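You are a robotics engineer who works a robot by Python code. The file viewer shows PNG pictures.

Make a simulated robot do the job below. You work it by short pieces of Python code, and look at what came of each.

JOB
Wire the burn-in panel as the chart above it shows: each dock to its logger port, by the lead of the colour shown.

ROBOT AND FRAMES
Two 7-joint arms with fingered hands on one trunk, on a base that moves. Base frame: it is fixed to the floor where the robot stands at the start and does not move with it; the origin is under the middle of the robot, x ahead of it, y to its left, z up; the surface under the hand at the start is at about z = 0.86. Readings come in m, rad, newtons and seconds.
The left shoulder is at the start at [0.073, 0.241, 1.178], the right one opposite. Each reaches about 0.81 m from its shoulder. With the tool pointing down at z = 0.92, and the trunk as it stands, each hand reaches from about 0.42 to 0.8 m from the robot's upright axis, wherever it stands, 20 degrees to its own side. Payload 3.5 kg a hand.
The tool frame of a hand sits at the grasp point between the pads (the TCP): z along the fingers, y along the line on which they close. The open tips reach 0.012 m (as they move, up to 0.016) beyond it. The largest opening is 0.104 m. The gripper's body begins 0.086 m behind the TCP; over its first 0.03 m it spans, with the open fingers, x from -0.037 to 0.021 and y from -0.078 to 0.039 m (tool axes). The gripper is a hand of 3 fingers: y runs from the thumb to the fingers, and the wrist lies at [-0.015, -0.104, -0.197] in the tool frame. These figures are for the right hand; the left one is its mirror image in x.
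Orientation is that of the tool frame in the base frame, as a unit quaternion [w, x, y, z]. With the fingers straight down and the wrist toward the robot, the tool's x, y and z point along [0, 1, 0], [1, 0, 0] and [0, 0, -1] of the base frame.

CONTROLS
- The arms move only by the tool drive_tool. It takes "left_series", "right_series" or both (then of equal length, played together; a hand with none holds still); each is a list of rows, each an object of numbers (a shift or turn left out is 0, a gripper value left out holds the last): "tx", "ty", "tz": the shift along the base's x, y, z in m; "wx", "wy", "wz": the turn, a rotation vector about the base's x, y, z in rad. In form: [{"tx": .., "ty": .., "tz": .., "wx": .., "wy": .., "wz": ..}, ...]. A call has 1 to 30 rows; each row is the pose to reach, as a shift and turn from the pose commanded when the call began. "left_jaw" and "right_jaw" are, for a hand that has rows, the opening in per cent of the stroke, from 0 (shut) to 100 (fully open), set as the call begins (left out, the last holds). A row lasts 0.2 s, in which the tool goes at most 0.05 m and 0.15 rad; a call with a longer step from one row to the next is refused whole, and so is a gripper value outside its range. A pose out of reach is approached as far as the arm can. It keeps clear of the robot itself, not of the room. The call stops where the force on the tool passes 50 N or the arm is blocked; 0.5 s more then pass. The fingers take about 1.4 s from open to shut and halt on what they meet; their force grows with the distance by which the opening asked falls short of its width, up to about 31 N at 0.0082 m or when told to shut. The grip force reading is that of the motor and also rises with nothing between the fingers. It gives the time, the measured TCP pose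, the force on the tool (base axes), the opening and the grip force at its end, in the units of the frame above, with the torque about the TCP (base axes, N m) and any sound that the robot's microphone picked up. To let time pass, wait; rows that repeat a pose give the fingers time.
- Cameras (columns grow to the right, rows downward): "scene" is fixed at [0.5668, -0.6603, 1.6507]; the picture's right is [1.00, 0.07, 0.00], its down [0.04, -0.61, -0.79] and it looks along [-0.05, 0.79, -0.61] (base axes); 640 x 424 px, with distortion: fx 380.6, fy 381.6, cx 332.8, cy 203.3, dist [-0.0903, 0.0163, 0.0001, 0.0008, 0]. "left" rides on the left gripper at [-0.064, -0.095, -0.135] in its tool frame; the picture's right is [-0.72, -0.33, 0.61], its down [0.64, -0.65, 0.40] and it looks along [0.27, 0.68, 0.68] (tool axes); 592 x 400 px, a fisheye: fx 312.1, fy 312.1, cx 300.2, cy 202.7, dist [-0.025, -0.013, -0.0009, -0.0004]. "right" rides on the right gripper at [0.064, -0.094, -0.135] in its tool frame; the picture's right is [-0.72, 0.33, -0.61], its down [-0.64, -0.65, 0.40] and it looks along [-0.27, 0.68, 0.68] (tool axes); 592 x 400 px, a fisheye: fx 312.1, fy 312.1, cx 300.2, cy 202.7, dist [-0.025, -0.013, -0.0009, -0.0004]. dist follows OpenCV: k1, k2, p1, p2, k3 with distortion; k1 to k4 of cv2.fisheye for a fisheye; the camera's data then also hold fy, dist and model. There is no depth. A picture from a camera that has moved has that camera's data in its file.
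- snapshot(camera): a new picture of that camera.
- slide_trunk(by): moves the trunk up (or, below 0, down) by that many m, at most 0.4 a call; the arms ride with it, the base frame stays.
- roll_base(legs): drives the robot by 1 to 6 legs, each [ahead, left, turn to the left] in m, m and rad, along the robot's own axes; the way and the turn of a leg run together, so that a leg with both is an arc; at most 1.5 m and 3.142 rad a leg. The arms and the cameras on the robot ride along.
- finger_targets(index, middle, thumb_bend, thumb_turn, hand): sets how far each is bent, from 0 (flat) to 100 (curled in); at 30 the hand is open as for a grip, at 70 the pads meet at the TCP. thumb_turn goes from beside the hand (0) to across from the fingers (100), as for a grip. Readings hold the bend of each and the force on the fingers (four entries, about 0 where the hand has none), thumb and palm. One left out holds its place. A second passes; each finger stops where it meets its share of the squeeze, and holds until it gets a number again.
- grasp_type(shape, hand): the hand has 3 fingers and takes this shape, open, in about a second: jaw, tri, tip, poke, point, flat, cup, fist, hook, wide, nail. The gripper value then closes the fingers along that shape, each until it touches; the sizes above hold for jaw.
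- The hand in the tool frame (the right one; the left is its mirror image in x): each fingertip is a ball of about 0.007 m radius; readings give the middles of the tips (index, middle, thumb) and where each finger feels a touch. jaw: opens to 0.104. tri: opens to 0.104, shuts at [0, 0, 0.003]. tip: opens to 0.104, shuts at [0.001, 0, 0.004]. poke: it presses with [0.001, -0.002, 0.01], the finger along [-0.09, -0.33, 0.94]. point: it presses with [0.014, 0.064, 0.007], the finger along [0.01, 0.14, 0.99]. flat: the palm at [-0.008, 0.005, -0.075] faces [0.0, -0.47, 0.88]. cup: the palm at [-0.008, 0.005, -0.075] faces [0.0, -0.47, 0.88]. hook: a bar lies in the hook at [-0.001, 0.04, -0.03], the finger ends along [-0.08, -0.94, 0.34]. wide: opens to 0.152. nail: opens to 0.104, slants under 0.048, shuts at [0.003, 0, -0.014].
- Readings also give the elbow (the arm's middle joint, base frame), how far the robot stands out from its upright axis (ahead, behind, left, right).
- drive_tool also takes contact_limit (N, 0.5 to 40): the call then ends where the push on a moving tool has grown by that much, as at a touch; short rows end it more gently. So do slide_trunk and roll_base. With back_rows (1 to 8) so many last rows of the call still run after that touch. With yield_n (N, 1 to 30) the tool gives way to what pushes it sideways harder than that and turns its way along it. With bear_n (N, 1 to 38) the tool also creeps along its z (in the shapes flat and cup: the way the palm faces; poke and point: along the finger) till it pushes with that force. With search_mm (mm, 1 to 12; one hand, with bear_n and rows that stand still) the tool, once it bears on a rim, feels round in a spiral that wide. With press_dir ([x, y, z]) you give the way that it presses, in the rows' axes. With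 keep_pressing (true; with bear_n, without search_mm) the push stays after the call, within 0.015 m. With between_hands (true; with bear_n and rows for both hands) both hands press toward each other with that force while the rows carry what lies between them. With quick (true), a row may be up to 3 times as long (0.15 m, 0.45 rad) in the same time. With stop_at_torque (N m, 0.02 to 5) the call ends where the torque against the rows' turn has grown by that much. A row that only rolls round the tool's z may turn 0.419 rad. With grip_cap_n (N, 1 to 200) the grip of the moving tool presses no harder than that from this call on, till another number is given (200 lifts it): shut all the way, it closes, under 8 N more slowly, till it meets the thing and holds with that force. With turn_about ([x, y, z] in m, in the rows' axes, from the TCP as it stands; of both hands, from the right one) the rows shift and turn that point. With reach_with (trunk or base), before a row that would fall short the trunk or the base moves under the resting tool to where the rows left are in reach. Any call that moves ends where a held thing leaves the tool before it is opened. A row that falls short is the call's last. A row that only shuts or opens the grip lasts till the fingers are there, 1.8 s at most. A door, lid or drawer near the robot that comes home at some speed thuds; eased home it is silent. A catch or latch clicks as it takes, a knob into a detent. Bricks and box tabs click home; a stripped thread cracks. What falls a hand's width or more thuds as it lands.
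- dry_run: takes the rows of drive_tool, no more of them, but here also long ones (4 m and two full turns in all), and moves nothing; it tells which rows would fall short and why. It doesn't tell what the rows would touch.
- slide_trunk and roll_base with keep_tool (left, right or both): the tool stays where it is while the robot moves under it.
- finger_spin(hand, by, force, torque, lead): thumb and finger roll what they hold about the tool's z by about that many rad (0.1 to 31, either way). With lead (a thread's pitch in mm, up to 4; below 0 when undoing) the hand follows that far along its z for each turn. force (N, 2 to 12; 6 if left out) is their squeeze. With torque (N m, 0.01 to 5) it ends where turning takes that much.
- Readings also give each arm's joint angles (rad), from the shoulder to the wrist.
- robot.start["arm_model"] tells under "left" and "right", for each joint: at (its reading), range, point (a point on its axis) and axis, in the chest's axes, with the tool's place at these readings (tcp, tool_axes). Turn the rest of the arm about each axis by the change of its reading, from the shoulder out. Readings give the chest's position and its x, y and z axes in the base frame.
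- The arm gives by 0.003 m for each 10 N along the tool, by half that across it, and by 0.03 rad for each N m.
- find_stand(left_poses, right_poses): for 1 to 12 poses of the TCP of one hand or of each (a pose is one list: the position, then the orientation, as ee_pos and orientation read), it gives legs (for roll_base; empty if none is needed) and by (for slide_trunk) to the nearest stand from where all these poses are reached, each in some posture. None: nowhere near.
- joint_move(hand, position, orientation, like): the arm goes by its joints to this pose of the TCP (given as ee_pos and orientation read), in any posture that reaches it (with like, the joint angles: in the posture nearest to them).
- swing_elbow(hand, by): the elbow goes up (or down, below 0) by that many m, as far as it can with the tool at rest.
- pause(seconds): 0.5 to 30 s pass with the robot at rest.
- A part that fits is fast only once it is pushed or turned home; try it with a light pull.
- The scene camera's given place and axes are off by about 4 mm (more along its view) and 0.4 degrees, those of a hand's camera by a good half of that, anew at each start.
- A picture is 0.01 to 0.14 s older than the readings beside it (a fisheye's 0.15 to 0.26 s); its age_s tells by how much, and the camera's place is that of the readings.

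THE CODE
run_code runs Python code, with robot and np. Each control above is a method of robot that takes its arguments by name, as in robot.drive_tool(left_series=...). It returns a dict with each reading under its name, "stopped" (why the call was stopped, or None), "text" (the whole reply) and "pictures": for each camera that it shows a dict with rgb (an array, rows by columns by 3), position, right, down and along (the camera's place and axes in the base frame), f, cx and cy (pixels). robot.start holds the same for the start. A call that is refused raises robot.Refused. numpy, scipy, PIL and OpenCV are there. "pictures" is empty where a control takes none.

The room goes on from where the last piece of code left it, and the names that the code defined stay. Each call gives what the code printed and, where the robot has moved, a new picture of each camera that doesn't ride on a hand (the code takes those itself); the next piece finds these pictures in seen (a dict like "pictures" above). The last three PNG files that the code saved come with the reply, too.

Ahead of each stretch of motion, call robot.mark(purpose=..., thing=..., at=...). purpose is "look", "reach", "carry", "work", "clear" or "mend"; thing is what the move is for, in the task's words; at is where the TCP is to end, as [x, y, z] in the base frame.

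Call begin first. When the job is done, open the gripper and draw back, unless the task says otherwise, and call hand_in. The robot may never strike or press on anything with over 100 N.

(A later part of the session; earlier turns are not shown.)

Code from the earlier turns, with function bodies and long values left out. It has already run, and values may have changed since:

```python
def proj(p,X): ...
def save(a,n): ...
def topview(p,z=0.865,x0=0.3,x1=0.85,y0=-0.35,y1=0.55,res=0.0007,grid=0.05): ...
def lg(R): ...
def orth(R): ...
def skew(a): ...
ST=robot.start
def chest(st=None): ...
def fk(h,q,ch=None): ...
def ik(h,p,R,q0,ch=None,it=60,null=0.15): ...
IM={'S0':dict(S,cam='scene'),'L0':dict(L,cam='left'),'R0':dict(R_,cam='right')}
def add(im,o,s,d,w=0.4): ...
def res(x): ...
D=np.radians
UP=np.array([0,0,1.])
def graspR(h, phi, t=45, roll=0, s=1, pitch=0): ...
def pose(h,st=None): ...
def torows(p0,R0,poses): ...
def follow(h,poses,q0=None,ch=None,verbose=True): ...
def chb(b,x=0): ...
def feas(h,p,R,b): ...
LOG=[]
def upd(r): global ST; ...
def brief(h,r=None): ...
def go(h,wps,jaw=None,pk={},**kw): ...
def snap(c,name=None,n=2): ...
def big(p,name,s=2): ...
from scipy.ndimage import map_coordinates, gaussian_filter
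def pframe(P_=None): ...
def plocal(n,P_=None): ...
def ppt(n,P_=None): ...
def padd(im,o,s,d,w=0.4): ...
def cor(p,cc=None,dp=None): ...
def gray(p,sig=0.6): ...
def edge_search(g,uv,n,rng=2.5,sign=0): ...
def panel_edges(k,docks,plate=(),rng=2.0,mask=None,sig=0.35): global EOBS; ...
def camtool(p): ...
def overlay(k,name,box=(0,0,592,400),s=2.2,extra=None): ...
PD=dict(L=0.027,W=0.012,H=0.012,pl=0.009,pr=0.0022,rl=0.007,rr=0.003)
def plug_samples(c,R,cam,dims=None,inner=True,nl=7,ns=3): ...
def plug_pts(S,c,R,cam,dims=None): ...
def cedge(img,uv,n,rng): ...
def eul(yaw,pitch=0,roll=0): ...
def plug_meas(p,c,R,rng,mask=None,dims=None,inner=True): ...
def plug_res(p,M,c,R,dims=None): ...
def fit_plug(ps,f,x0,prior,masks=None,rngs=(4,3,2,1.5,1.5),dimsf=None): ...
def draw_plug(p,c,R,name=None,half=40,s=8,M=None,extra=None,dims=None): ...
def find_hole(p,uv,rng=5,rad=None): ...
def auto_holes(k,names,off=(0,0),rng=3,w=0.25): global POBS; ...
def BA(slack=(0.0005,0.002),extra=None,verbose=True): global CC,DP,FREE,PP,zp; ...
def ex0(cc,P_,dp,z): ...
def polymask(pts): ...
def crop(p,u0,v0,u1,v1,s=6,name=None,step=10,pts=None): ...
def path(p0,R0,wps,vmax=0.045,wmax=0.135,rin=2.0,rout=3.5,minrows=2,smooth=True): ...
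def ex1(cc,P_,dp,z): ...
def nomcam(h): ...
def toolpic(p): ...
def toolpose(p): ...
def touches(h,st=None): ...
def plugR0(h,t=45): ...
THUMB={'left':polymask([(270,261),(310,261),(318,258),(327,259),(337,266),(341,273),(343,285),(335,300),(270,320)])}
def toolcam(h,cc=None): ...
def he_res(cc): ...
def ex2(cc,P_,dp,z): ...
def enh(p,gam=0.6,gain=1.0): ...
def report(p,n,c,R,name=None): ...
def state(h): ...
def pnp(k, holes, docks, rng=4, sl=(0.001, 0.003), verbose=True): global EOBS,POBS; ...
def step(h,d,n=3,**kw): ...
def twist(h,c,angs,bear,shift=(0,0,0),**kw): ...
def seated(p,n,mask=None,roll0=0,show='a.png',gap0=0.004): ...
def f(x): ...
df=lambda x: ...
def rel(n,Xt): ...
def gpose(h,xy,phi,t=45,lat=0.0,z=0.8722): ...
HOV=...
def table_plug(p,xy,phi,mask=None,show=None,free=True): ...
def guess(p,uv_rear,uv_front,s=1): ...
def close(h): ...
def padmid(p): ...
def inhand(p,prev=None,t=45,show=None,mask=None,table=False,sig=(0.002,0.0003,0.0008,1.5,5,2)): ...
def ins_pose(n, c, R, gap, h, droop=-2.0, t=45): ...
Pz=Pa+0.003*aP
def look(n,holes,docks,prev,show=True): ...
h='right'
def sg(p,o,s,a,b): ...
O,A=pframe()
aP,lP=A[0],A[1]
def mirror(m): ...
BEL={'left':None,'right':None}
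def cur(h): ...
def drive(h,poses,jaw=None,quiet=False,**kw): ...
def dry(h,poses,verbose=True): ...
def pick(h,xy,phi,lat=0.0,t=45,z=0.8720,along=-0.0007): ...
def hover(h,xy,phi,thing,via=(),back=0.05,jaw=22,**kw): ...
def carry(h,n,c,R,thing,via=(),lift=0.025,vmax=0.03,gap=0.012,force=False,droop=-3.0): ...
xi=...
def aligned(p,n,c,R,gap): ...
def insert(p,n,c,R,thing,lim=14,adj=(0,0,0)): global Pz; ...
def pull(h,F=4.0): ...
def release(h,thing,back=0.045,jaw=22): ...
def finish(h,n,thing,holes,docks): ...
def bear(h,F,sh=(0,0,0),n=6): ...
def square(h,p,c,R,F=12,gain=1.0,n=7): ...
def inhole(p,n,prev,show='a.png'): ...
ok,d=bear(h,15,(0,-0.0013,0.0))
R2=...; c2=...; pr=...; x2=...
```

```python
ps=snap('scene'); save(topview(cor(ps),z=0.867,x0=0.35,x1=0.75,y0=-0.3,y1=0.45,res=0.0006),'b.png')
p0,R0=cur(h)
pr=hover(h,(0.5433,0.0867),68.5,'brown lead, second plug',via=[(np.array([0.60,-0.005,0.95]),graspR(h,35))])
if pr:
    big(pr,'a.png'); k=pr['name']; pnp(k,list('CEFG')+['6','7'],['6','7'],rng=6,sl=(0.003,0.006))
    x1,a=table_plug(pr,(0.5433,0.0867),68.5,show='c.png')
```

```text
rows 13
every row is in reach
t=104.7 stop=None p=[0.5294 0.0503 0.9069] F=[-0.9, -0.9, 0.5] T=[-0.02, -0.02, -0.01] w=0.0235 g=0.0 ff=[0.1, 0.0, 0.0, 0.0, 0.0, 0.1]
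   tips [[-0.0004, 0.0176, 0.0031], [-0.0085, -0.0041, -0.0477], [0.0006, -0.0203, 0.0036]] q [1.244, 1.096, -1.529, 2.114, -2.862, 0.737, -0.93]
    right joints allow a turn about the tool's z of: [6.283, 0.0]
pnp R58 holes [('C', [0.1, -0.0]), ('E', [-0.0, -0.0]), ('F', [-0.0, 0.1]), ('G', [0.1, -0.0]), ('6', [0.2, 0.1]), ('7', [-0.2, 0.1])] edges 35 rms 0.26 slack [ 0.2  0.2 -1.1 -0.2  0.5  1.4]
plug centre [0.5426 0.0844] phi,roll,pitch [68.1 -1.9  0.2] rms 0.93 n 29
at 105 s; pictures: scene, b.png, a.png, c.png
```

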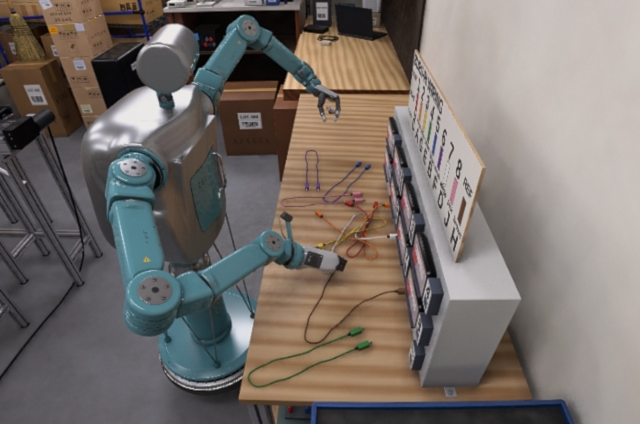

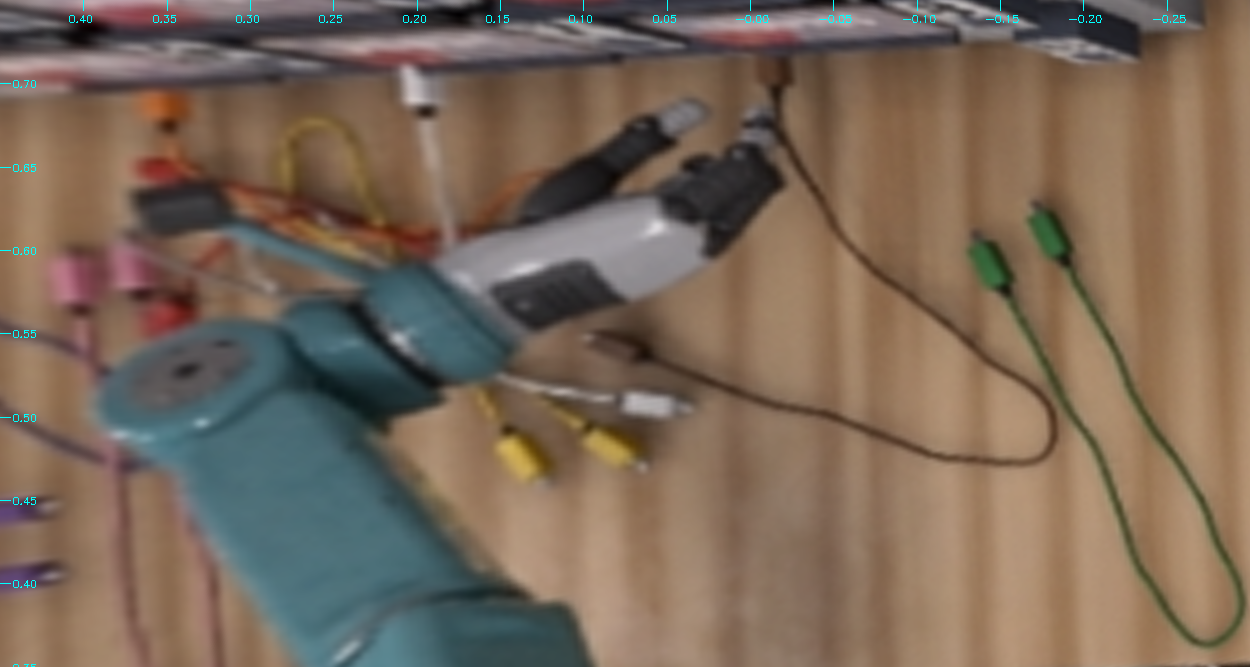

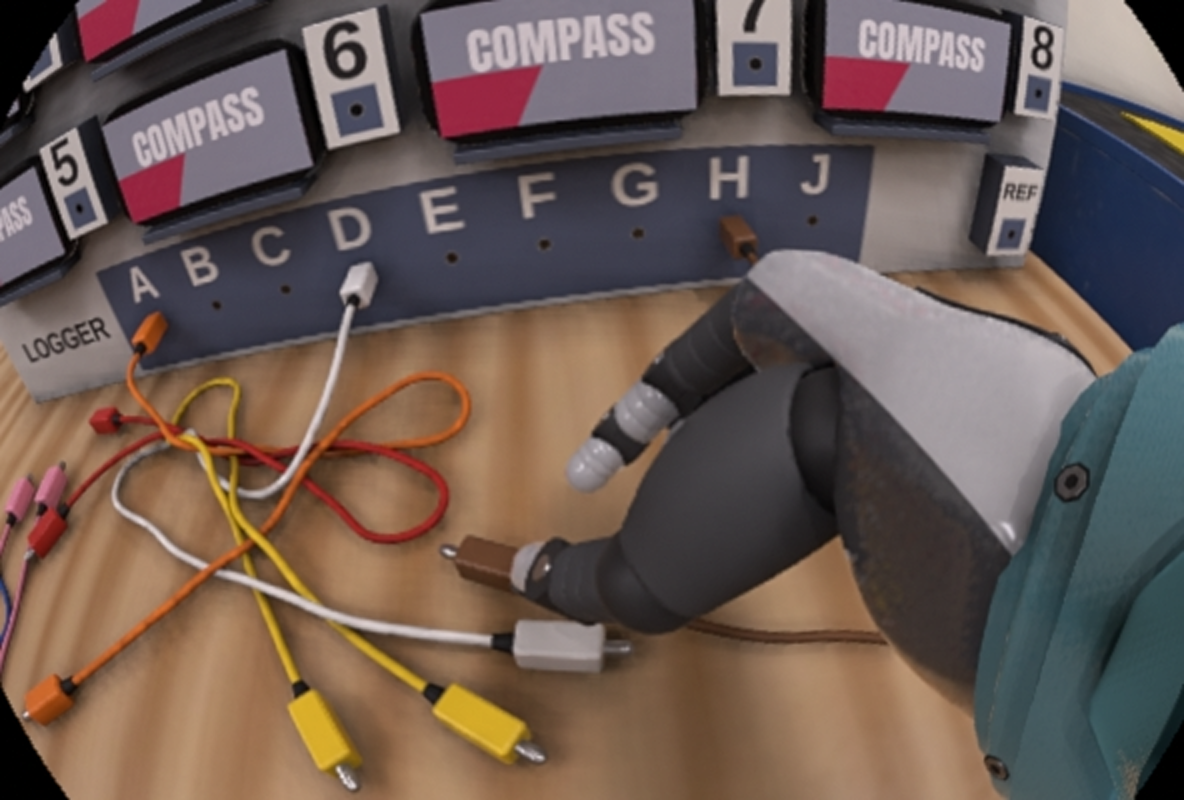

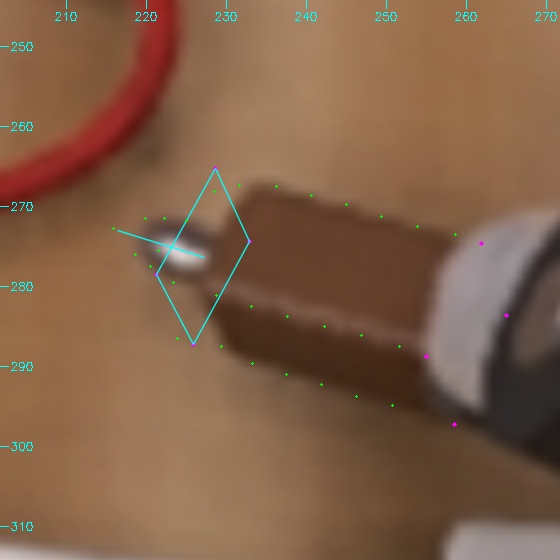

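```python
def edge_score(p,c,R,mask,G):
    S=plug_samples(c,R,p['position'],None,False,nl=7,ns=5); X,T=plug_pts(S,c,R,p['position']); uv=proj(p,X); t=proj(p,X+1e-4*T)-uv
    n=np.stack([t[:,1],-t[:,0]],1); n/=np.linalg.norm(n,axis=1)[:,None]
    ok=(uv[:,0]>2)&(uv[:,0]<589)&(uv[:,1]>2)&(uv[:,1]<397); uv=uv[ok];n=n[ok]
    iv=np.round(uv).astype(int); g=np.linalg.norm(G[0][iv[:,1],iv[:,0]]*n[:,:1]+G[1][iv[:,1],iv[:,0]]*n[:,1:],axis=1)
    s=np.tanh(g/14); 
    if mask is not None: s=np.where(mask[iv[:,1],iv[:,0]],0.45,s)
    return s.mean() if len(s) else 0
def grads(p):
    im=gaussian_filter(p['rgb'].astype(np.float32),(0.7,0.7,0)); return np.gradient(im,axis=1),np.gradient(im,axis=0)
def table_plug(p,xy,phi,mask=None,show=None,rng=0.007):
    pc=cor(p); h=p['cam']; m=HOV.get(h) if mask is None else mask; G=grads(pc)
    def f(x):
        R=eul(x[2],x[4],x[3]); zc=0.861+0.006*(abs(np.cos(x[3]))+abs(np.sin(x[3])))+abs(np.sin(x[4]))*0.013
        return np.r_[x[:2],zc]+R[:,0]*PD['L']/2,R
    best=(-1,None)
    for dph in(-6,0,6):
        for dx in np.arange(-rng,rng+1e-6,0.001):
            for dy in np.arange(-rng,rng+1e-6,0.001):
                x=np.r_[xy[0]+dx,xy[1]+dy,D(phi+dph),0,0]; s=edge_score(pc,*f(x),m,G)
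                if s>best[0]: best=(s,x)
    x0=best[1]
    x,sd,rms,Ms=fit_plug([pc],f,x0,lambda x:(x-x0)/np.array([.005,.005,.2,0.1,0.02]),masks=[m],rngs=(2.5,2,1.5,1.5))
    print('plug centre',x[:2].round(4),'phi,roll,pitch',np.degrees(x[2:]).round(1),'score %.2f rms %.2f n %d'%(best[0],rms,len(Ms[0])))
    return x,draw_plug(pc,*f(x),show,half=35,s=8,M=Ms[0])
x1,a=table_plug(pr,(0.5433,0.0867),68.5)
x,b=seated(pr,'H',HOV['right'],0,gap0=0.001,show=None); x,b2=seated(pr,'D',None,0,gap0=0.001,show=None)
save(np.hstack([a,b[80:640,80:640],b2[80:640,80:640]])[:,::1],'a.png')
```

```text
plug centre [0.5412 0.0811] phi,roll,pitch [67.6 -1.9  0.5] score 0.74 rms 0.49 n 26
seated H gap,l,up mm [ 1.24 -0.31  0.04] deg [ 1.  -1.5 -1.2] sd [0.77 0.24 0.34] [0.7 0.8 1.3] rms 0.80
seated D gap,l,up mm [-0.12  0.11  0.15] deg [-1.4 -3.1 -1.4] sd [0.71 0.25 0.33] [0.7 0.9 1.4] rms 0.77
at 105 s; pictures: a.png
```

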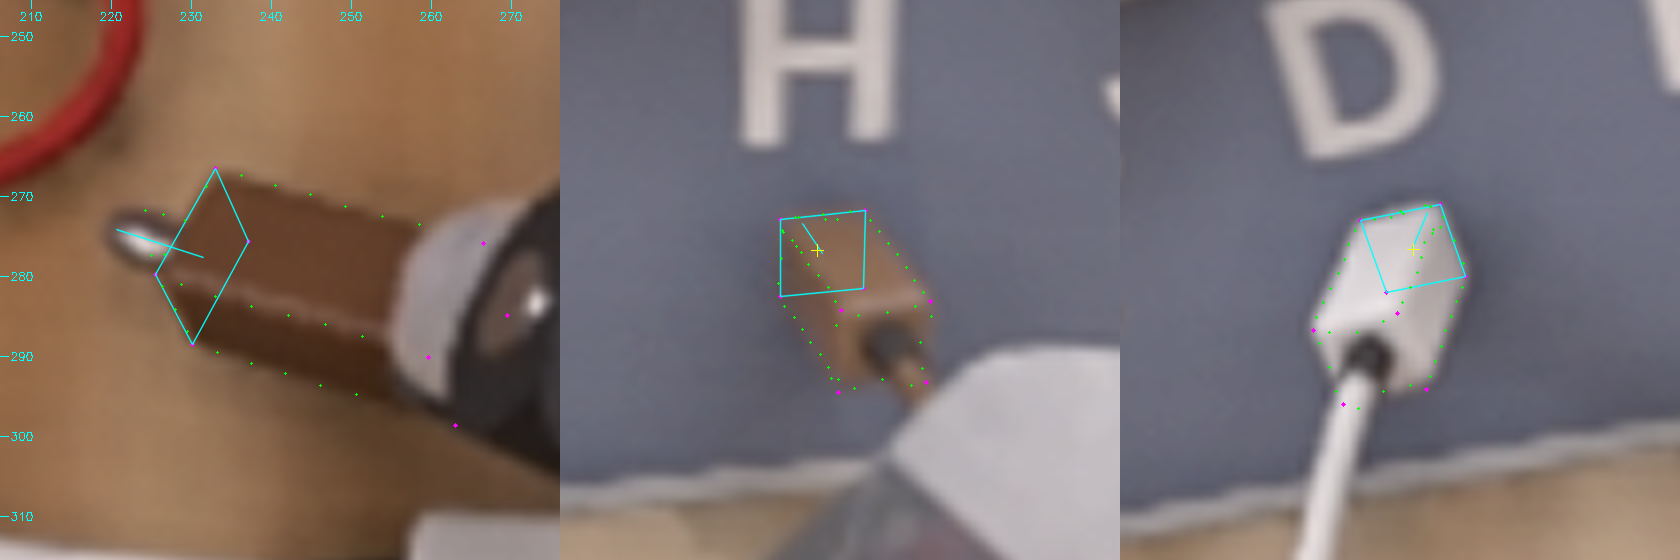

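```python
def grab(h,x1,lat=0.0):
    dz=pick(h,x1[:2],np.degrees(x1[2]),lat=lat)
    if dz>0.002:
        p=snap(h); crop(p,*( (180,180,360,360) if h=='right' else (240,180,420,360)),5,'a.png'); print('stopped high'); return None
    close(h); BEL[h]=None; p=snap(h)
    c,R,xh,b=inhand(p,table=True,show='c.png'); ff=ST[h+'_finger forces']
    if not(0.005<ST[h+'_width']<0.0115 and ff[0]>8 and ff[4]>8): print('odd grip'); return None
    return c,R,xh
g=grab(h,x1,lat=-0.001)
if g:
    c,R,xh=g
    pr=carry(h,'REF',c,R,'brown plug to the REF socket',via=[(np.array([0.555,-0.07,0.935]),graspR(h,45)),(np.array([0.61,-0.205,0.925]),graspR(h,12))])
    if pr:
        k=pr['name']; pnp(k,['REF','8'],['REF','8']); c,R,xi,b=inhand(pr,xh); e,a,tp,tR=report(pr,'REF',c,R,'b.png'); overlay(k,'a.png')
```

```text
t=107.3 stop=None p=[0.5405 0.0757 0.8726] F=[0.2, -1.1, 1.8] T=[0.02, 0.0, 0.0] w=0.0235 g=0.0 ff=[0.0, 0.0, 0.1, 0.1, 1.4, 0.0]
   tips [[-0.0004, 0.0176, 0.0031], [-0.0085, -0.0041, -0.0477], [0.0004, -0.0187, 0.0027]] q [0.716, 0.878, -0.96, 2.012, -2.852, 0.827, -1.285]
    right_touch: [-, -, [-0.0053, -0.0211, 0.0113]] | right joints allow a turn about the tool's z of: [5.585, -2.618]
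dz 0.0006 dxy [-0.0015 -0.002 ]
t=108.8 stop=None p=[0.5405 0.0759 0.8722] F=[-0.1, -0.3, -0.1] T=[-0.04, -0.04, -0.01] w=0.0078 g=31.1 ff=[28.2, 0.1, 0.0, 0.1, 28.1, 0.0]
   tips [[0.0014, 0.011, 0.0031], [-0.0077, -0.0029, -0.0534], [0.0011, -0.0102, 0.0017]] q [0.716, 0.878, -0.96, 2.012, -2.854, 0.827, -1.283]
    left_mean force: [0.15, -0.02, 0.07] | right_mean force: [-0.24, -0.12, 0.77] | right_touch: [[0.0013, 0.0077, 0.0027], -, [0.0013, -0.0064, 0.003]] | right joints allow a turn about the tool's z of: [5.585, -2.618]
in hand: mm [16.21 -0.15 -3.51] deg [ 2.1  0.2 -0.9] sd [0.21 0.31 0.41] [0.8 0.7 1.2] rms 0.91 n 21 tip(a,l,up) [28.4  0.2 -4.6]
rows 17
every row is in reach
t=112.8 stop=None p=[ 0.6697 -0.2249  0.9042] F=[-0.6, 0.0, 0.1] T=[-0.01, 0.01, 0.0] w=0.0077 g=30.7 ff=[27.9, 0.0, 0.0, 0.1, 27.9, 0.0]
   tips [[0.0014, 0.011, 0.0031], [-0.0079, -0.0027, -0.058], [0.0011, -0.0102, 0.0017]] q [1.164, 0.853, -1.155, 1.386, -2.847, 1.302, -0.668]
    right_touch: [[0.0009, 0.0066, 0.0032], -, [0.001, -0.0066, 0.0026]] | right joints allow a turn about the tool's z of: [1.571, -0.175]
pnp R60 holes [('REF', [-0.4, -0.1]), ('8', [-0.5, 0.4])] edges 27 rms 0.73 slack [2.  0.7 0.6 0.2 0.6 2.2]
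in hand: mm [16.61 -0.16 -3.5 ] deg [ 1.6 -0.5 -1.6] sd [0.18 0.25 0.37] [0.8 1.1 1.2] rms 0.82 n 25 tip(a,l,up) [28.8  0.3 -4.3]
tip - socket (a,l,up) mm [-12.4    0.25  -1.08] yaw,elev deg [-1.1 -1.8] | vision tool - reading mm [-0.2  0.6  0.1]
at 113 s; pictures: scene, c.png, b.png, a.png
```

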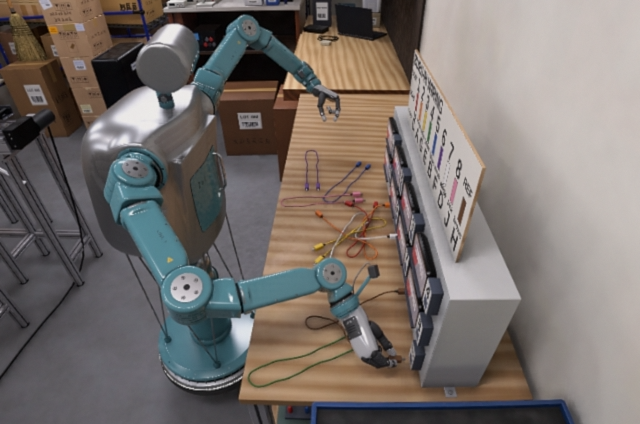

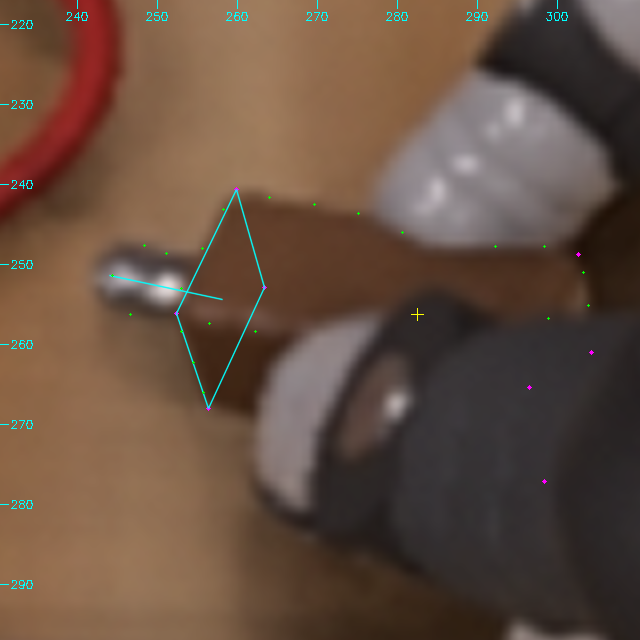

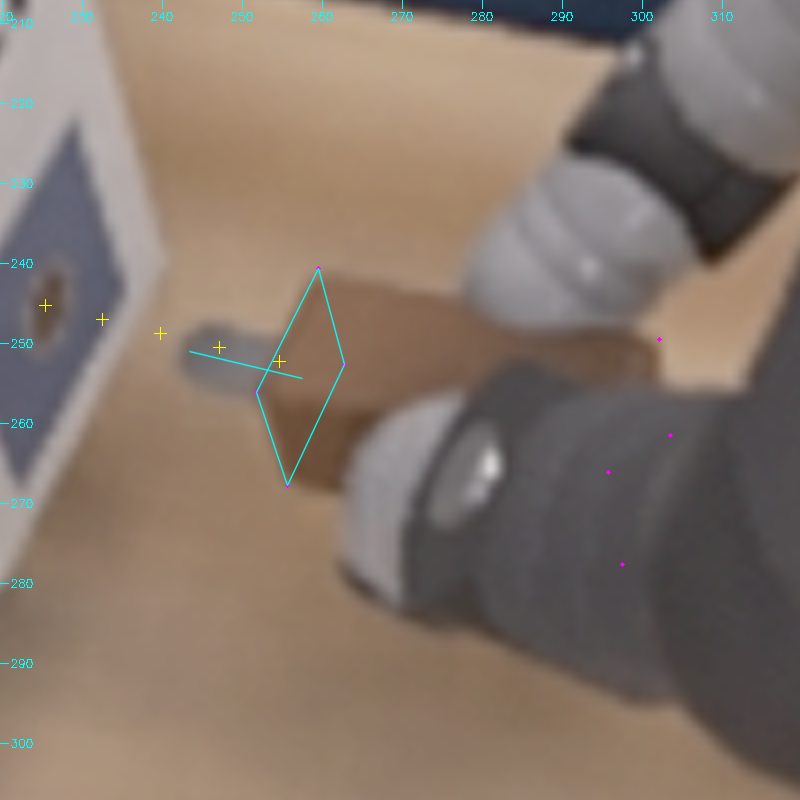

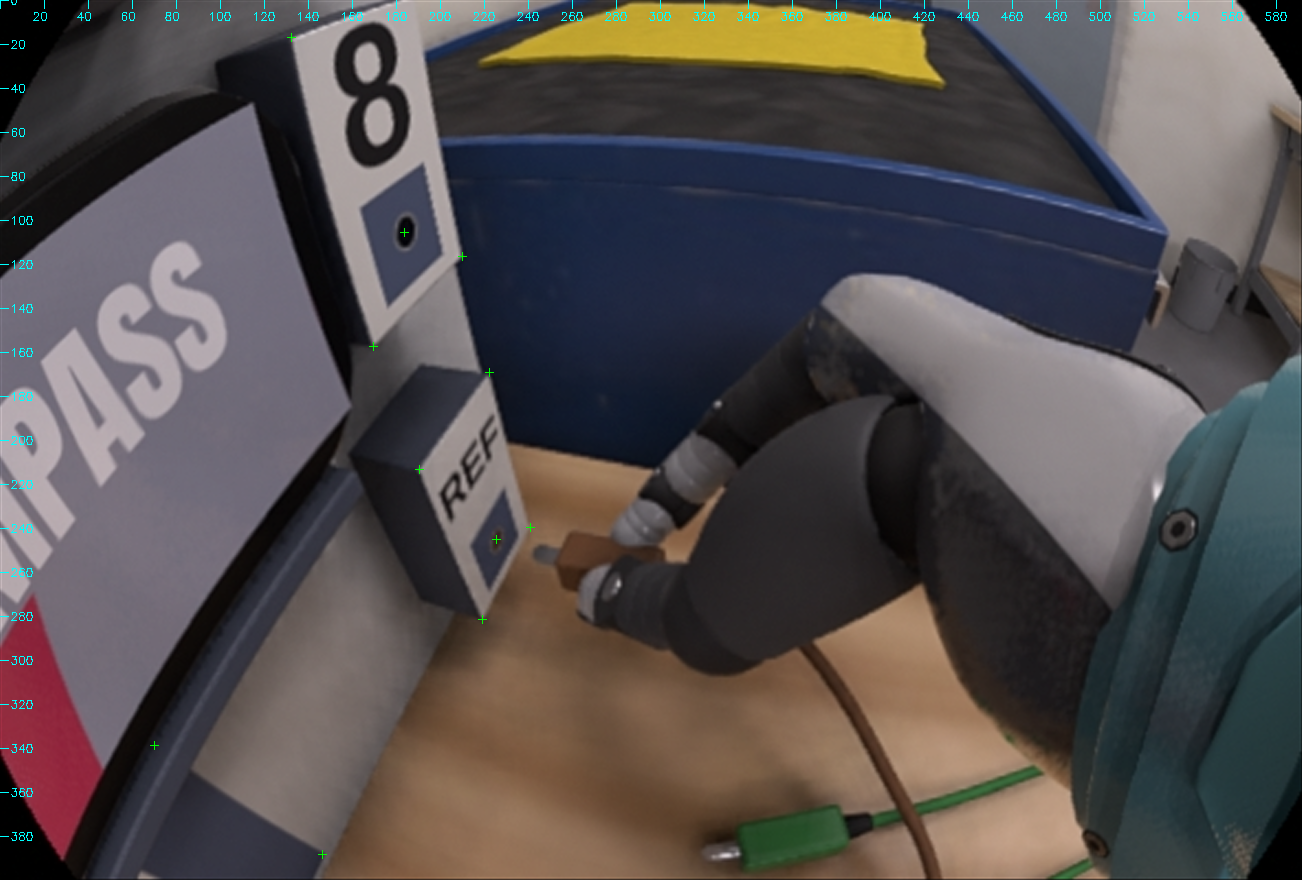

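```python
def padrel(st,h,n):
    p0,R0=pose(h,st); m=padmid(dict(cam=h,st=st)); return np.round(A@(p0+R0@m-ppt(n))*1e3,1),np.round(A@np.array(st[h+'_contact_force']),1)
for st in LOG:
    if 'left_ee_pos' not in st: continue
    if 17<st['t']<30.5: print('D',st['t'],*padrel(st,'left','D'))
    if 54<st['t']<60.5: print('A',st['t'],*padrel(st,'left','A'))
    if 91<st['t']<100.5: print('H',st['t'],*padrel(st,'right','H'))
print('REF',*padrel(ST,'right','REF'))
```

```text
D 17.6 [-20.4   0.9   3. ] [ 0.5 -1.   0.7]
D 20.6 [-18.5   1.5  -0.1] [-4.5  1.1  2. ]
D 22.4 [-17.8   0.7   1.6] [-13.4  -0.7   1.5]
D 23.9 [-16.5   3.    0.5] [-16.3   1.3   3. ]
D 24.9 [-16.9   3.    0.9] [-8.5  0.5  1.9]
D 26.2 [-17.2   0.6   1.8] [4.8 0.1 1.6]
D 29.0 [-16.1   2.1   0.7] [-15.6   1.2   3.6]
D 29.9 [-17.4   1.5   0.9] [-2.7  2.1  0.7]
A 55.0 [-35.6  -0.2   4.1] [ 0.4  0.2 -0.1]
A 58.9 [-13.7   0.5   3.1] [-7.1 -0.2  1.5]
A 60.0 [-13.8  -0.2   2. ] [ 3.3 -1.  -0.7]
H 91.4 [-31.4  -0.6   4.5] [ 0.2 -0.  -0.5]
H 94.5 [-17.3  -2.4   2.3] [-7.5  1.4  2.7]
H 95.8 [-16.   -2.7   3.7] [-14.5  -1.4   1.4]
H 97.4 [-13.8   1.8   0.6] [-10.2   1.2   0. ]
H 98.8 [-10.7   1.5   3.6] [-13.9   1.4   1. ]
H 99.7 [-12.    1.5   2.5] [ 3.7  2.6 -1.1]
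REF [-38.2   0.3   3.1] [-0.6  0.   0.1]
at 113 s; pictures: none, as the robot has not moved
```

```python
def insert(p,n,c,R,thing,lim=15,lead=0.0009,bias=0.0004):
    global Pz
    h=p['cam']; hs=1 if h=='right' else -1
    Pa,Ra=aligned(p,n,c,R,0.003); Pa=Pa+hs*bias*lP; p0,R0=cur(h); Pz=Pa+0.003*aP+(pose(h)[0]-p0)
    robot.mark(purpose='work',thing=thing,at=(Pz+0.0095*aP).tolist())
    pa=path(p0,R0,[(Pa,Ra)],vmax=0.003,wmax=0.02,rin=0,rout=0)+[(Pa+aP*0.002*i+(hs*lead*lP-0.0004*UP)*np.clip((i-2)/3,0,1),Ra) for i in range(1,14)]
    r=drive(h,pa,contact_limit=lim); d=(pose(h)[0]-Pz)@A.T; ok='snap' in r['text']
    print('depth,l,up mm',np.round(d*1e3,1),'pad',*padrel(ST,h,n),'SNAP' if ok else 'no snap'); return ok,d
ok,d=insert(pr,'REF',c,R,'brown plug into the REF socket')
if ok: pr=finish(h,'REF','brown plug in the REF socket',['8'],['8'])
else: pr=snap(h); pnp(pr['name'],['8'],['8']); c2,R2,x2,a,gap=inhole(pr,'REF',xi)
```

```text
t=116.0 stop=stopped in row 13 (right hand): the force on the tool changed by as much as was asked; the commanded pose now lies on the row's line, as far along as the tool got p=[ 0.6884 -0.2253  0.9053] F=[-5.9, -1.2, 1.2] T=[-0.01, 0.0, -0.03] w=0.0078 g=31.3 ff=[30.2, 0.0, 0.0, 0.0, 30.3, 0.0]
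   tips [[0.0014, 0.011, 0.0031], [-0.0079, -0.0027, -0.058], [-0.0015, -0.0099, 0.0021]] q [1.229, 0.829, -1.232, 1.3, -2.817, 1.225, -0.642]
    right_touch: [[0.0, 0.0067, 0.0025], -, [-0.0016, -0.0065, 0.0019]] | right joints allow a turn about the tool's z of: [1.396, -0.175] | stopped in row 13 (right hand): the force on the tool changed by as much as was asked; the commanded pose now lies on the row's line, as far along as the tool got
depth,l,up mm [ 6.4 -1.   0.9] pad [-20.8  -1.2   3.4] [-6.  -0.8  1.2] no snap
pnp R61 holes [('8', [-0.7, 0.3])] edges 19 rms 0.68 slack [ 0.6 -0.9  1.2  0.2 -1.1  1.4]
in hole: gap 5.5 mm, at mouth [-0.  0.] yaw,elev [2.5 0.3] in hand [16.4 -0.4 -3.4] [ 4.5 -1.  -4.4] rms 1.05
at 116 s; pictures: scene, a.png
```

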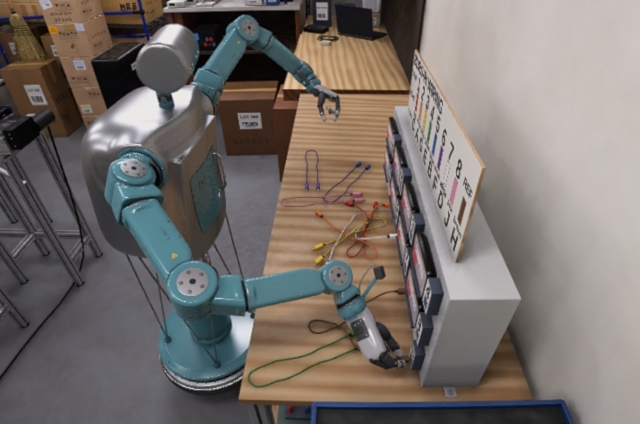

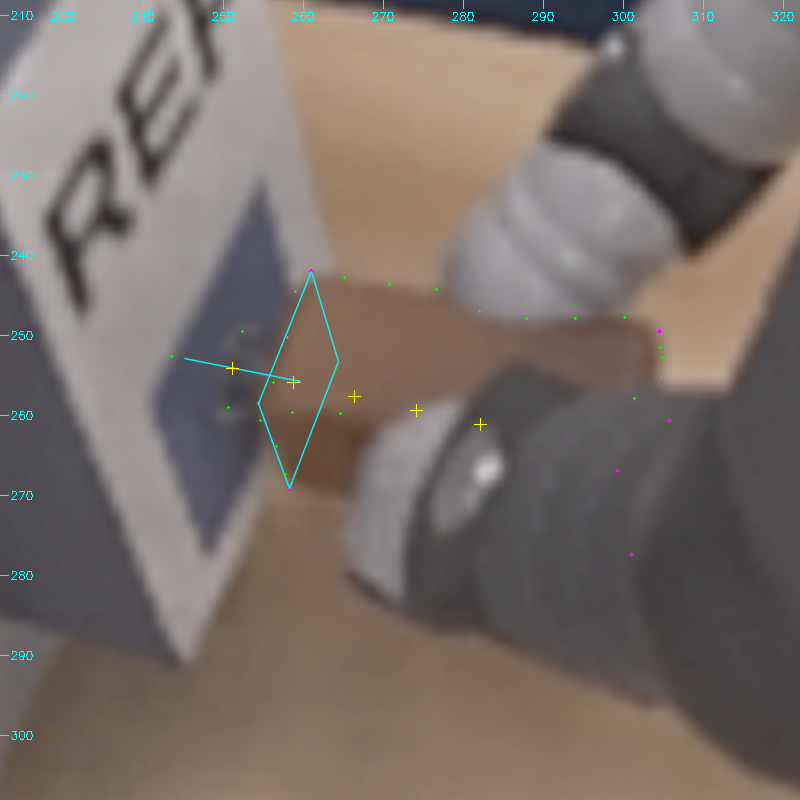

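```python
def search(h,n,F=18,mm=2):
    r=upd(robot.drive_tool(**{h+'_series':[dict(tx=0.0)]*3},bear_n=F,press_dir=aP.tolist(),search_mm=mm)); BEL[h]=None; brief(h)
    d=(pose(h)[0]-Pz)@A.T; ok='snap' in r['text']; print('depth,l,up mm',np.round(d*1e3,1),'pad',*padrel(ST,h,n),'SNAP' if ok else 'no snap'); return ok,d
ok,d=search(h,'REF')
if ok: pr=finish(h,'REF','brown plug in the REF socket',['8'],['8'])
else: pr=snap(h); pnp(pr['name'],['8'],['8']); c2,R2,x2,a,gap=inhole(pr,'REF',xi)
```

```text
t=132.5 stop=None p=[ 0.6873 -0.2235  0.9071] F=[-1.9, 0.3, -3.9] T=[-0.03, 0.02, 0.06] w=0.0077 g=31.3 ff=[27.1, 0.1, 0.0, 0.0, 27.2, 0.0]
   tips [[0.0009, 0.0096, 0.0029], [-0.0079, -0.0027, -0.058], [0.0022, -0.0113, 0.0026]] q [1.246, 0.827, -1.22, 1.288, -2.752, 1.229, -0.703]
    left_mean force: [0.05, -0.01, -0.03] | right_mean force: [-6.39, 0.99, -0.35] | right_touch: [[0.0017, 0.0073, 0.0027], -, [0.0017, -0.0058, 0.0019]] | right joints allow a turn about the tool's z of: [1.222, -0.349] | the right tool went since the first touch: [0.0007, 0.0015, 0.0017]
depth,l,up mm [5.4 0.8 2.7] pad [-20.3   1.1   6.4] [-1.9  0.4 -3.9] no snap
pnp R62 holes [('8', [-0.6, 0.2])] edges 19 rms 0.64 slack [ 0.4  0.5  0.9 -0.9 -1.1  0.8]
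in hole: gap 4.1 mm, at mouth [ 0.4 -0.1] yaw,elev [-3.6 -4.9] in hand [16.  -0.2 -4.4] [-2.4  1.7  0. ] rms 0.92
at 133 s; pictures: scene, a.png
```

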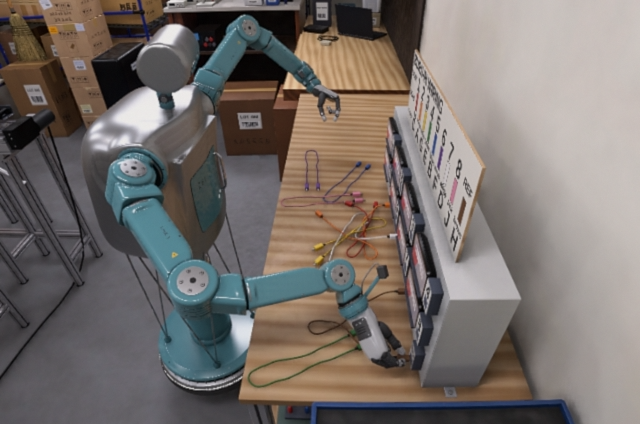

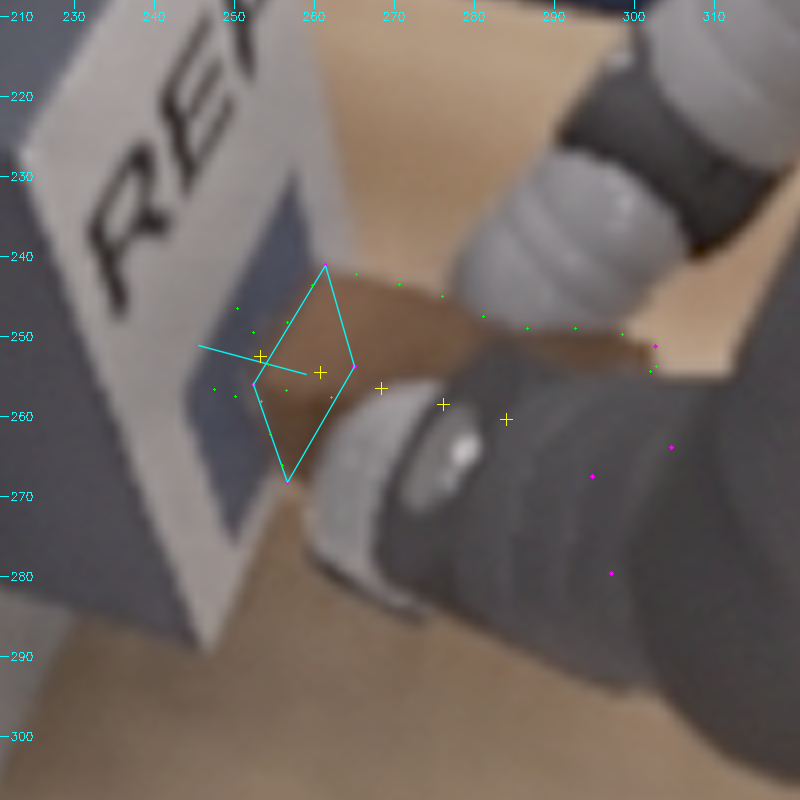

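```python
def bear(h,n,F,sh=(0,0,0),rows=6):
    p0,R0=cur(h); d=np.array(sh)@A
    r=drive(h,[(p0+d*min(i,2)/2,R0) for i in range(1,rows+1)],bear_n=F,press_dir=aP.tolist())
    d=(pose(h)[0]-Pz)@A.T; ok='snap' in r['text']; print('depth,l,up mm',np.round(d*1e3,1),'pad',*padrel(ST,h,n),'SNAP' if ok else 'no snap'); return ok,d
ok,d=bear(h,'REF',19,(0,0.0002,-0.0026),rows=7)
if ok: pr=finish(h,'REF','brown plug in the REF socket',['8'],['8'])
else: pr=snap(h); pnp(pr['name'],['8'],['8']); c2,R2,x2,a,gap=inhole(pr,'REF',x2)
```

```text
t=134.4 stop=None p=[ 0.6928 -0.2245  0.9056] F=[-16.0, 0.6, 0.2] T=[0.06, 0.02, -0.04] w=0.008 g=30.7 ff=[30.1, 0.0, 0.0, 0.0, 32.3, 0.0]
   tips [[0.0012, 0.0112, 0.0026], [-0.0079, -0.0027, -0.058], [-0.0012, -0.0094, 0.0022]] q [1.257, 0.799, -1.222, 1.236, -2.752, 1.216, -0.716]
    left_mean force: [-0.1, 0.07, 0.15] | right_mean force: [-15.32, 0.79, 0.5] | right_touch: [[0.0007, 0.007, 0.0033], -, [-0.0019, -0.0057, 0.0021]] | right joints allow a turn about the tool's z of: [1.047, -0.349] | heard: snap
depth,l,up mm [10.9 -0.5  1.2] pad [-16.3  -1.    3.6] [-15.9   1.6   0.2] SNAP
pull: cmd 10.0 mm, moved 1.1 mm, force along 3.0 N None []
t=137.2 stop=None p=[ 0.6613 -0.2258  0.9394] F=[-0.3, -0.3, 0.3] T=[-0.01, -0.03, 0.01] w=0.0258 g=0.0 ff=[0.0, 0.1, 0.0, 0.1, 0.0, 0.0]
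   tips [[0.0011, 0.0186, 0.0036], [-0.0092, -0.0031, -0.0484], [-0.0018, -0.0196, 0.0024]] q [1.253, 0.942, -1.197, 1.492, -2.717, 1.333, -0.695]
    right joints allow a turn about the tool's z of: [1.745, -0.349]
pnp R63 holes [('8', [-0.3, 0.1])] edges 20 rms 0.46 slack [-0.1  1.4  1.1 -2.4 -0.2 -3. ]
seated REF gap,l,up mm [ 1.35  0.09 -0.08] deg [ 2.2 -2.7  0.3] sd [0.28 0.2  0.35] [1.  1.8 0.9] rms 0.57
at 137 s; pictures: scene, a.png, b.png
```

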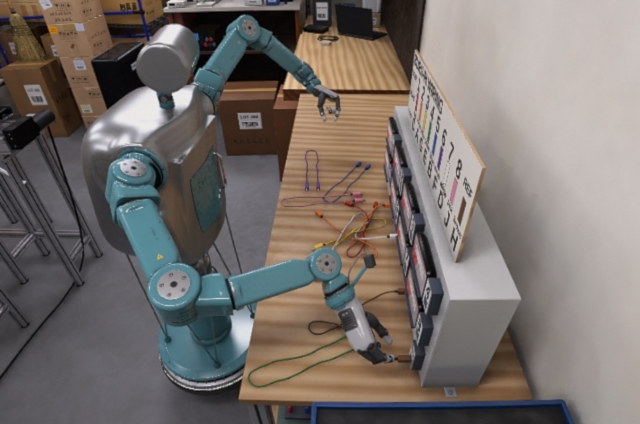

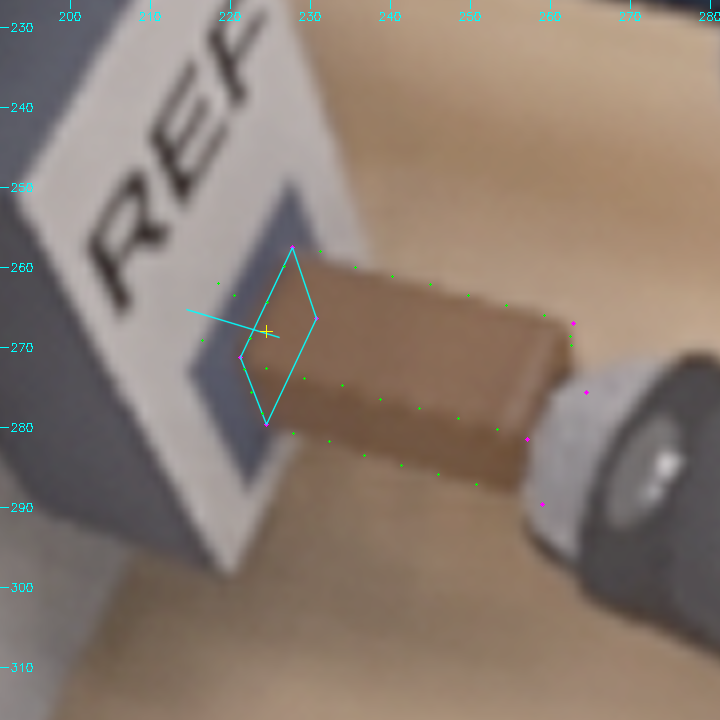

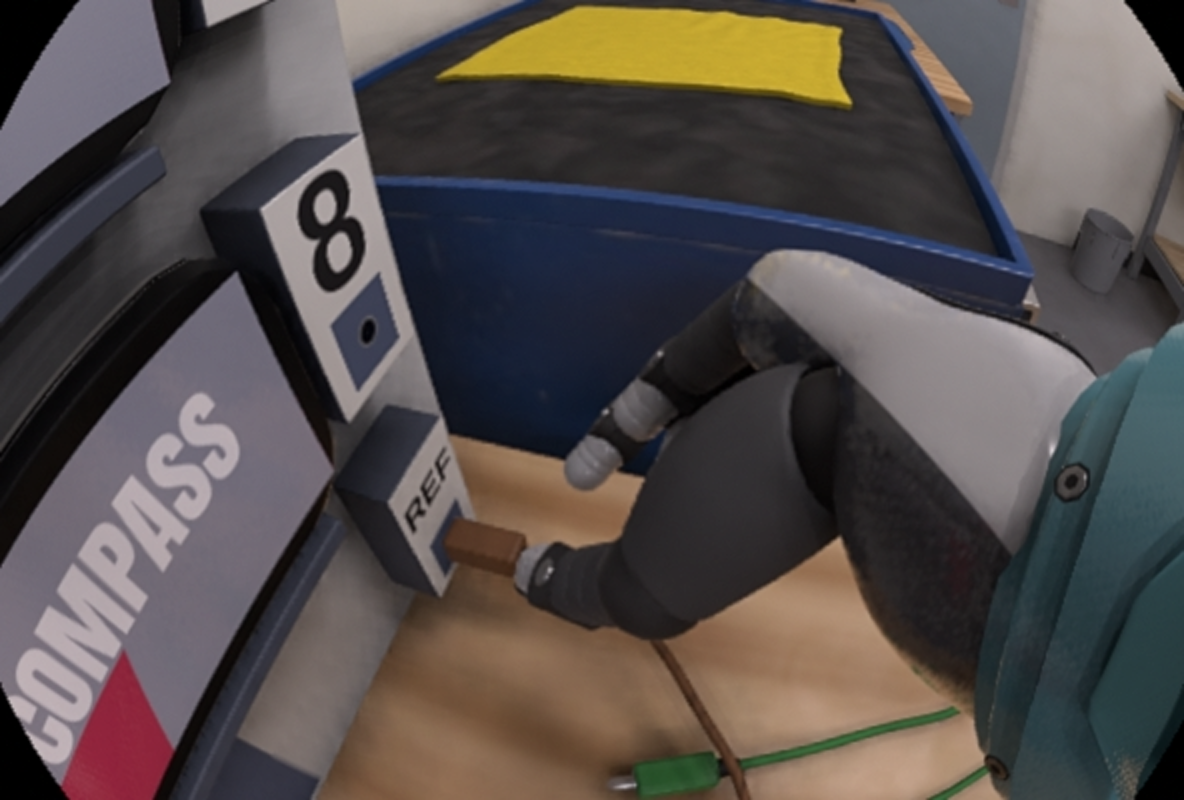

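```python
ps=snap('scene'); save(topview(cor(ps),z=0.867,x0=0.33,x1=0.75,y0=-0.32,y1=0.2,res=0.0005),'a.png')
save(topview(cor(pr),z=0.867,x0=0.45,x1=0.75,y0=-0.32,y1=-0.05,res=0.0004),'b.png')
p0,R0=cur(h)
for xy,ph in [((0.593,-0.140),27),((0.611,-0.175),27)]:
    G,Rg=gpose(h,xy,ph); Hv=G-0.05*Rg[:,2]; pa=path(p0,R0,[(Hv,Rg),(G,Rg)]); dry(h,pa)
```

```text
right hand would fall short: row 5, 6, 7, 8 (row 5: joint 5 at its end (1 is at the shoulder); short by 0.027 m and 0.035 rad; another posture of the arm reaches the last pose; with reach_with the robot looks for a place from which the rows are in reach)
right hand would fall short: row 5, 6, 7, 8 (row 5: joint 5 at its end (1 is at the shoulder); short by 0.007 m and 0.017 rad; another posture of the arm reaches the last pose; with reach_with the robot looks for a place from which the rows are in reach)
at 137 s; pictures: scene, a.png, b.png
```

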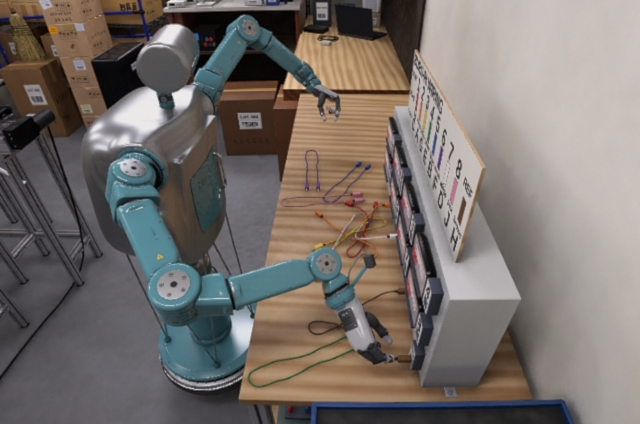

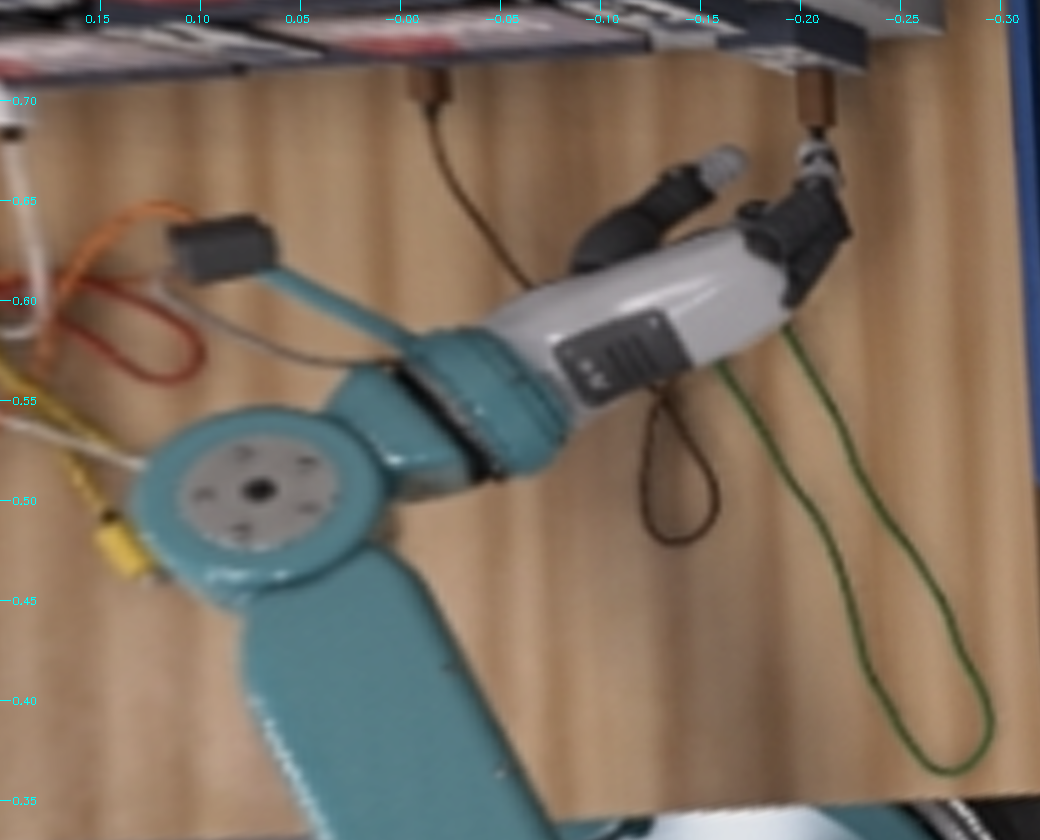

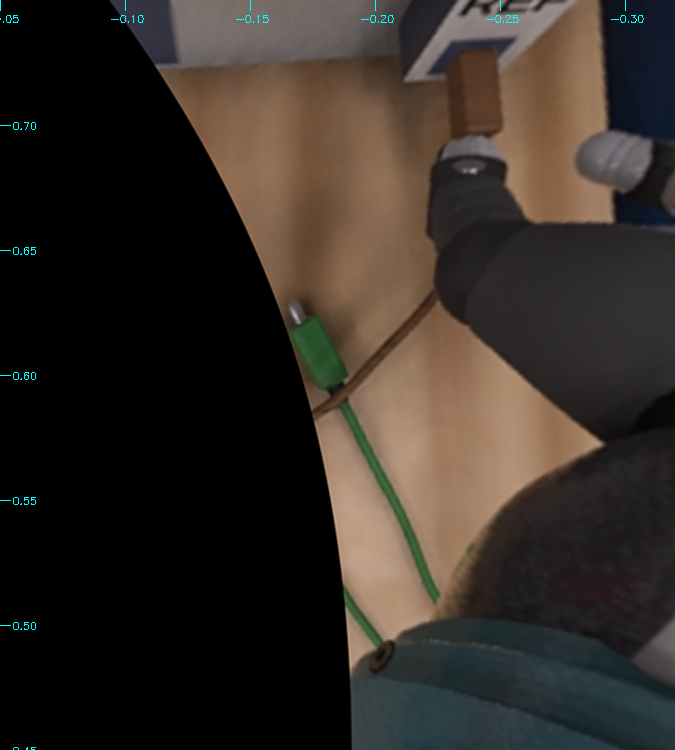

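```python
import inspect
p=snap('scene')
big(p,'a.png')
tv=topview(cor(p),0.867,0.33,0.78,-0.35,0.72,0.0008)
save(tv,'b.png')
print(brief('left'),brief('right'))
```

```text
t=137.2 stop=None p=[0.4676 0.6765 1.0205] F=[-0.2, 0.4, 0.3] T=[-0.03, 0.0, -0.03] w=0.0232 g=0.1 ff=[0.0, 0.0, 0.0, 0.0, 0.0, 0.0]
   tips [[-0.0002, 0.0186, 0.0038], [0.0094, -0.0043, -0.0475], [-0.0002, -0.0199, 0.0033]] q [-0.243, 2.218, -0.503, 1.574, 0.691, 0.831, 2.065]
    right joints allow a turn about the tool's z of: [1.745, -0.349]
t=137.2 stop=None p=[ 0.6613 -0.2258  0.9394] F=[-0.3, -0.3, 0.3] T=[-0.01, -0.03, 0.01] w=0.0258 g=0.0 ff=[0.0, 0.1, 0.0, 0.1, 0.0, 0.0]
   tips [[0.0011, 0.0186, 0.0036], [-0.0092, -0.0031, -0.0484], [-0.0018, -0.0196, 0.0024]] q [1.253, 0.942, -1.197, 1.492, -2.717, 1.333, -0.695]
    right joints allow a turn about the tool's z of: [1.745, -0.349]
None None
at 137 s; pictures: a.png, b.png
```

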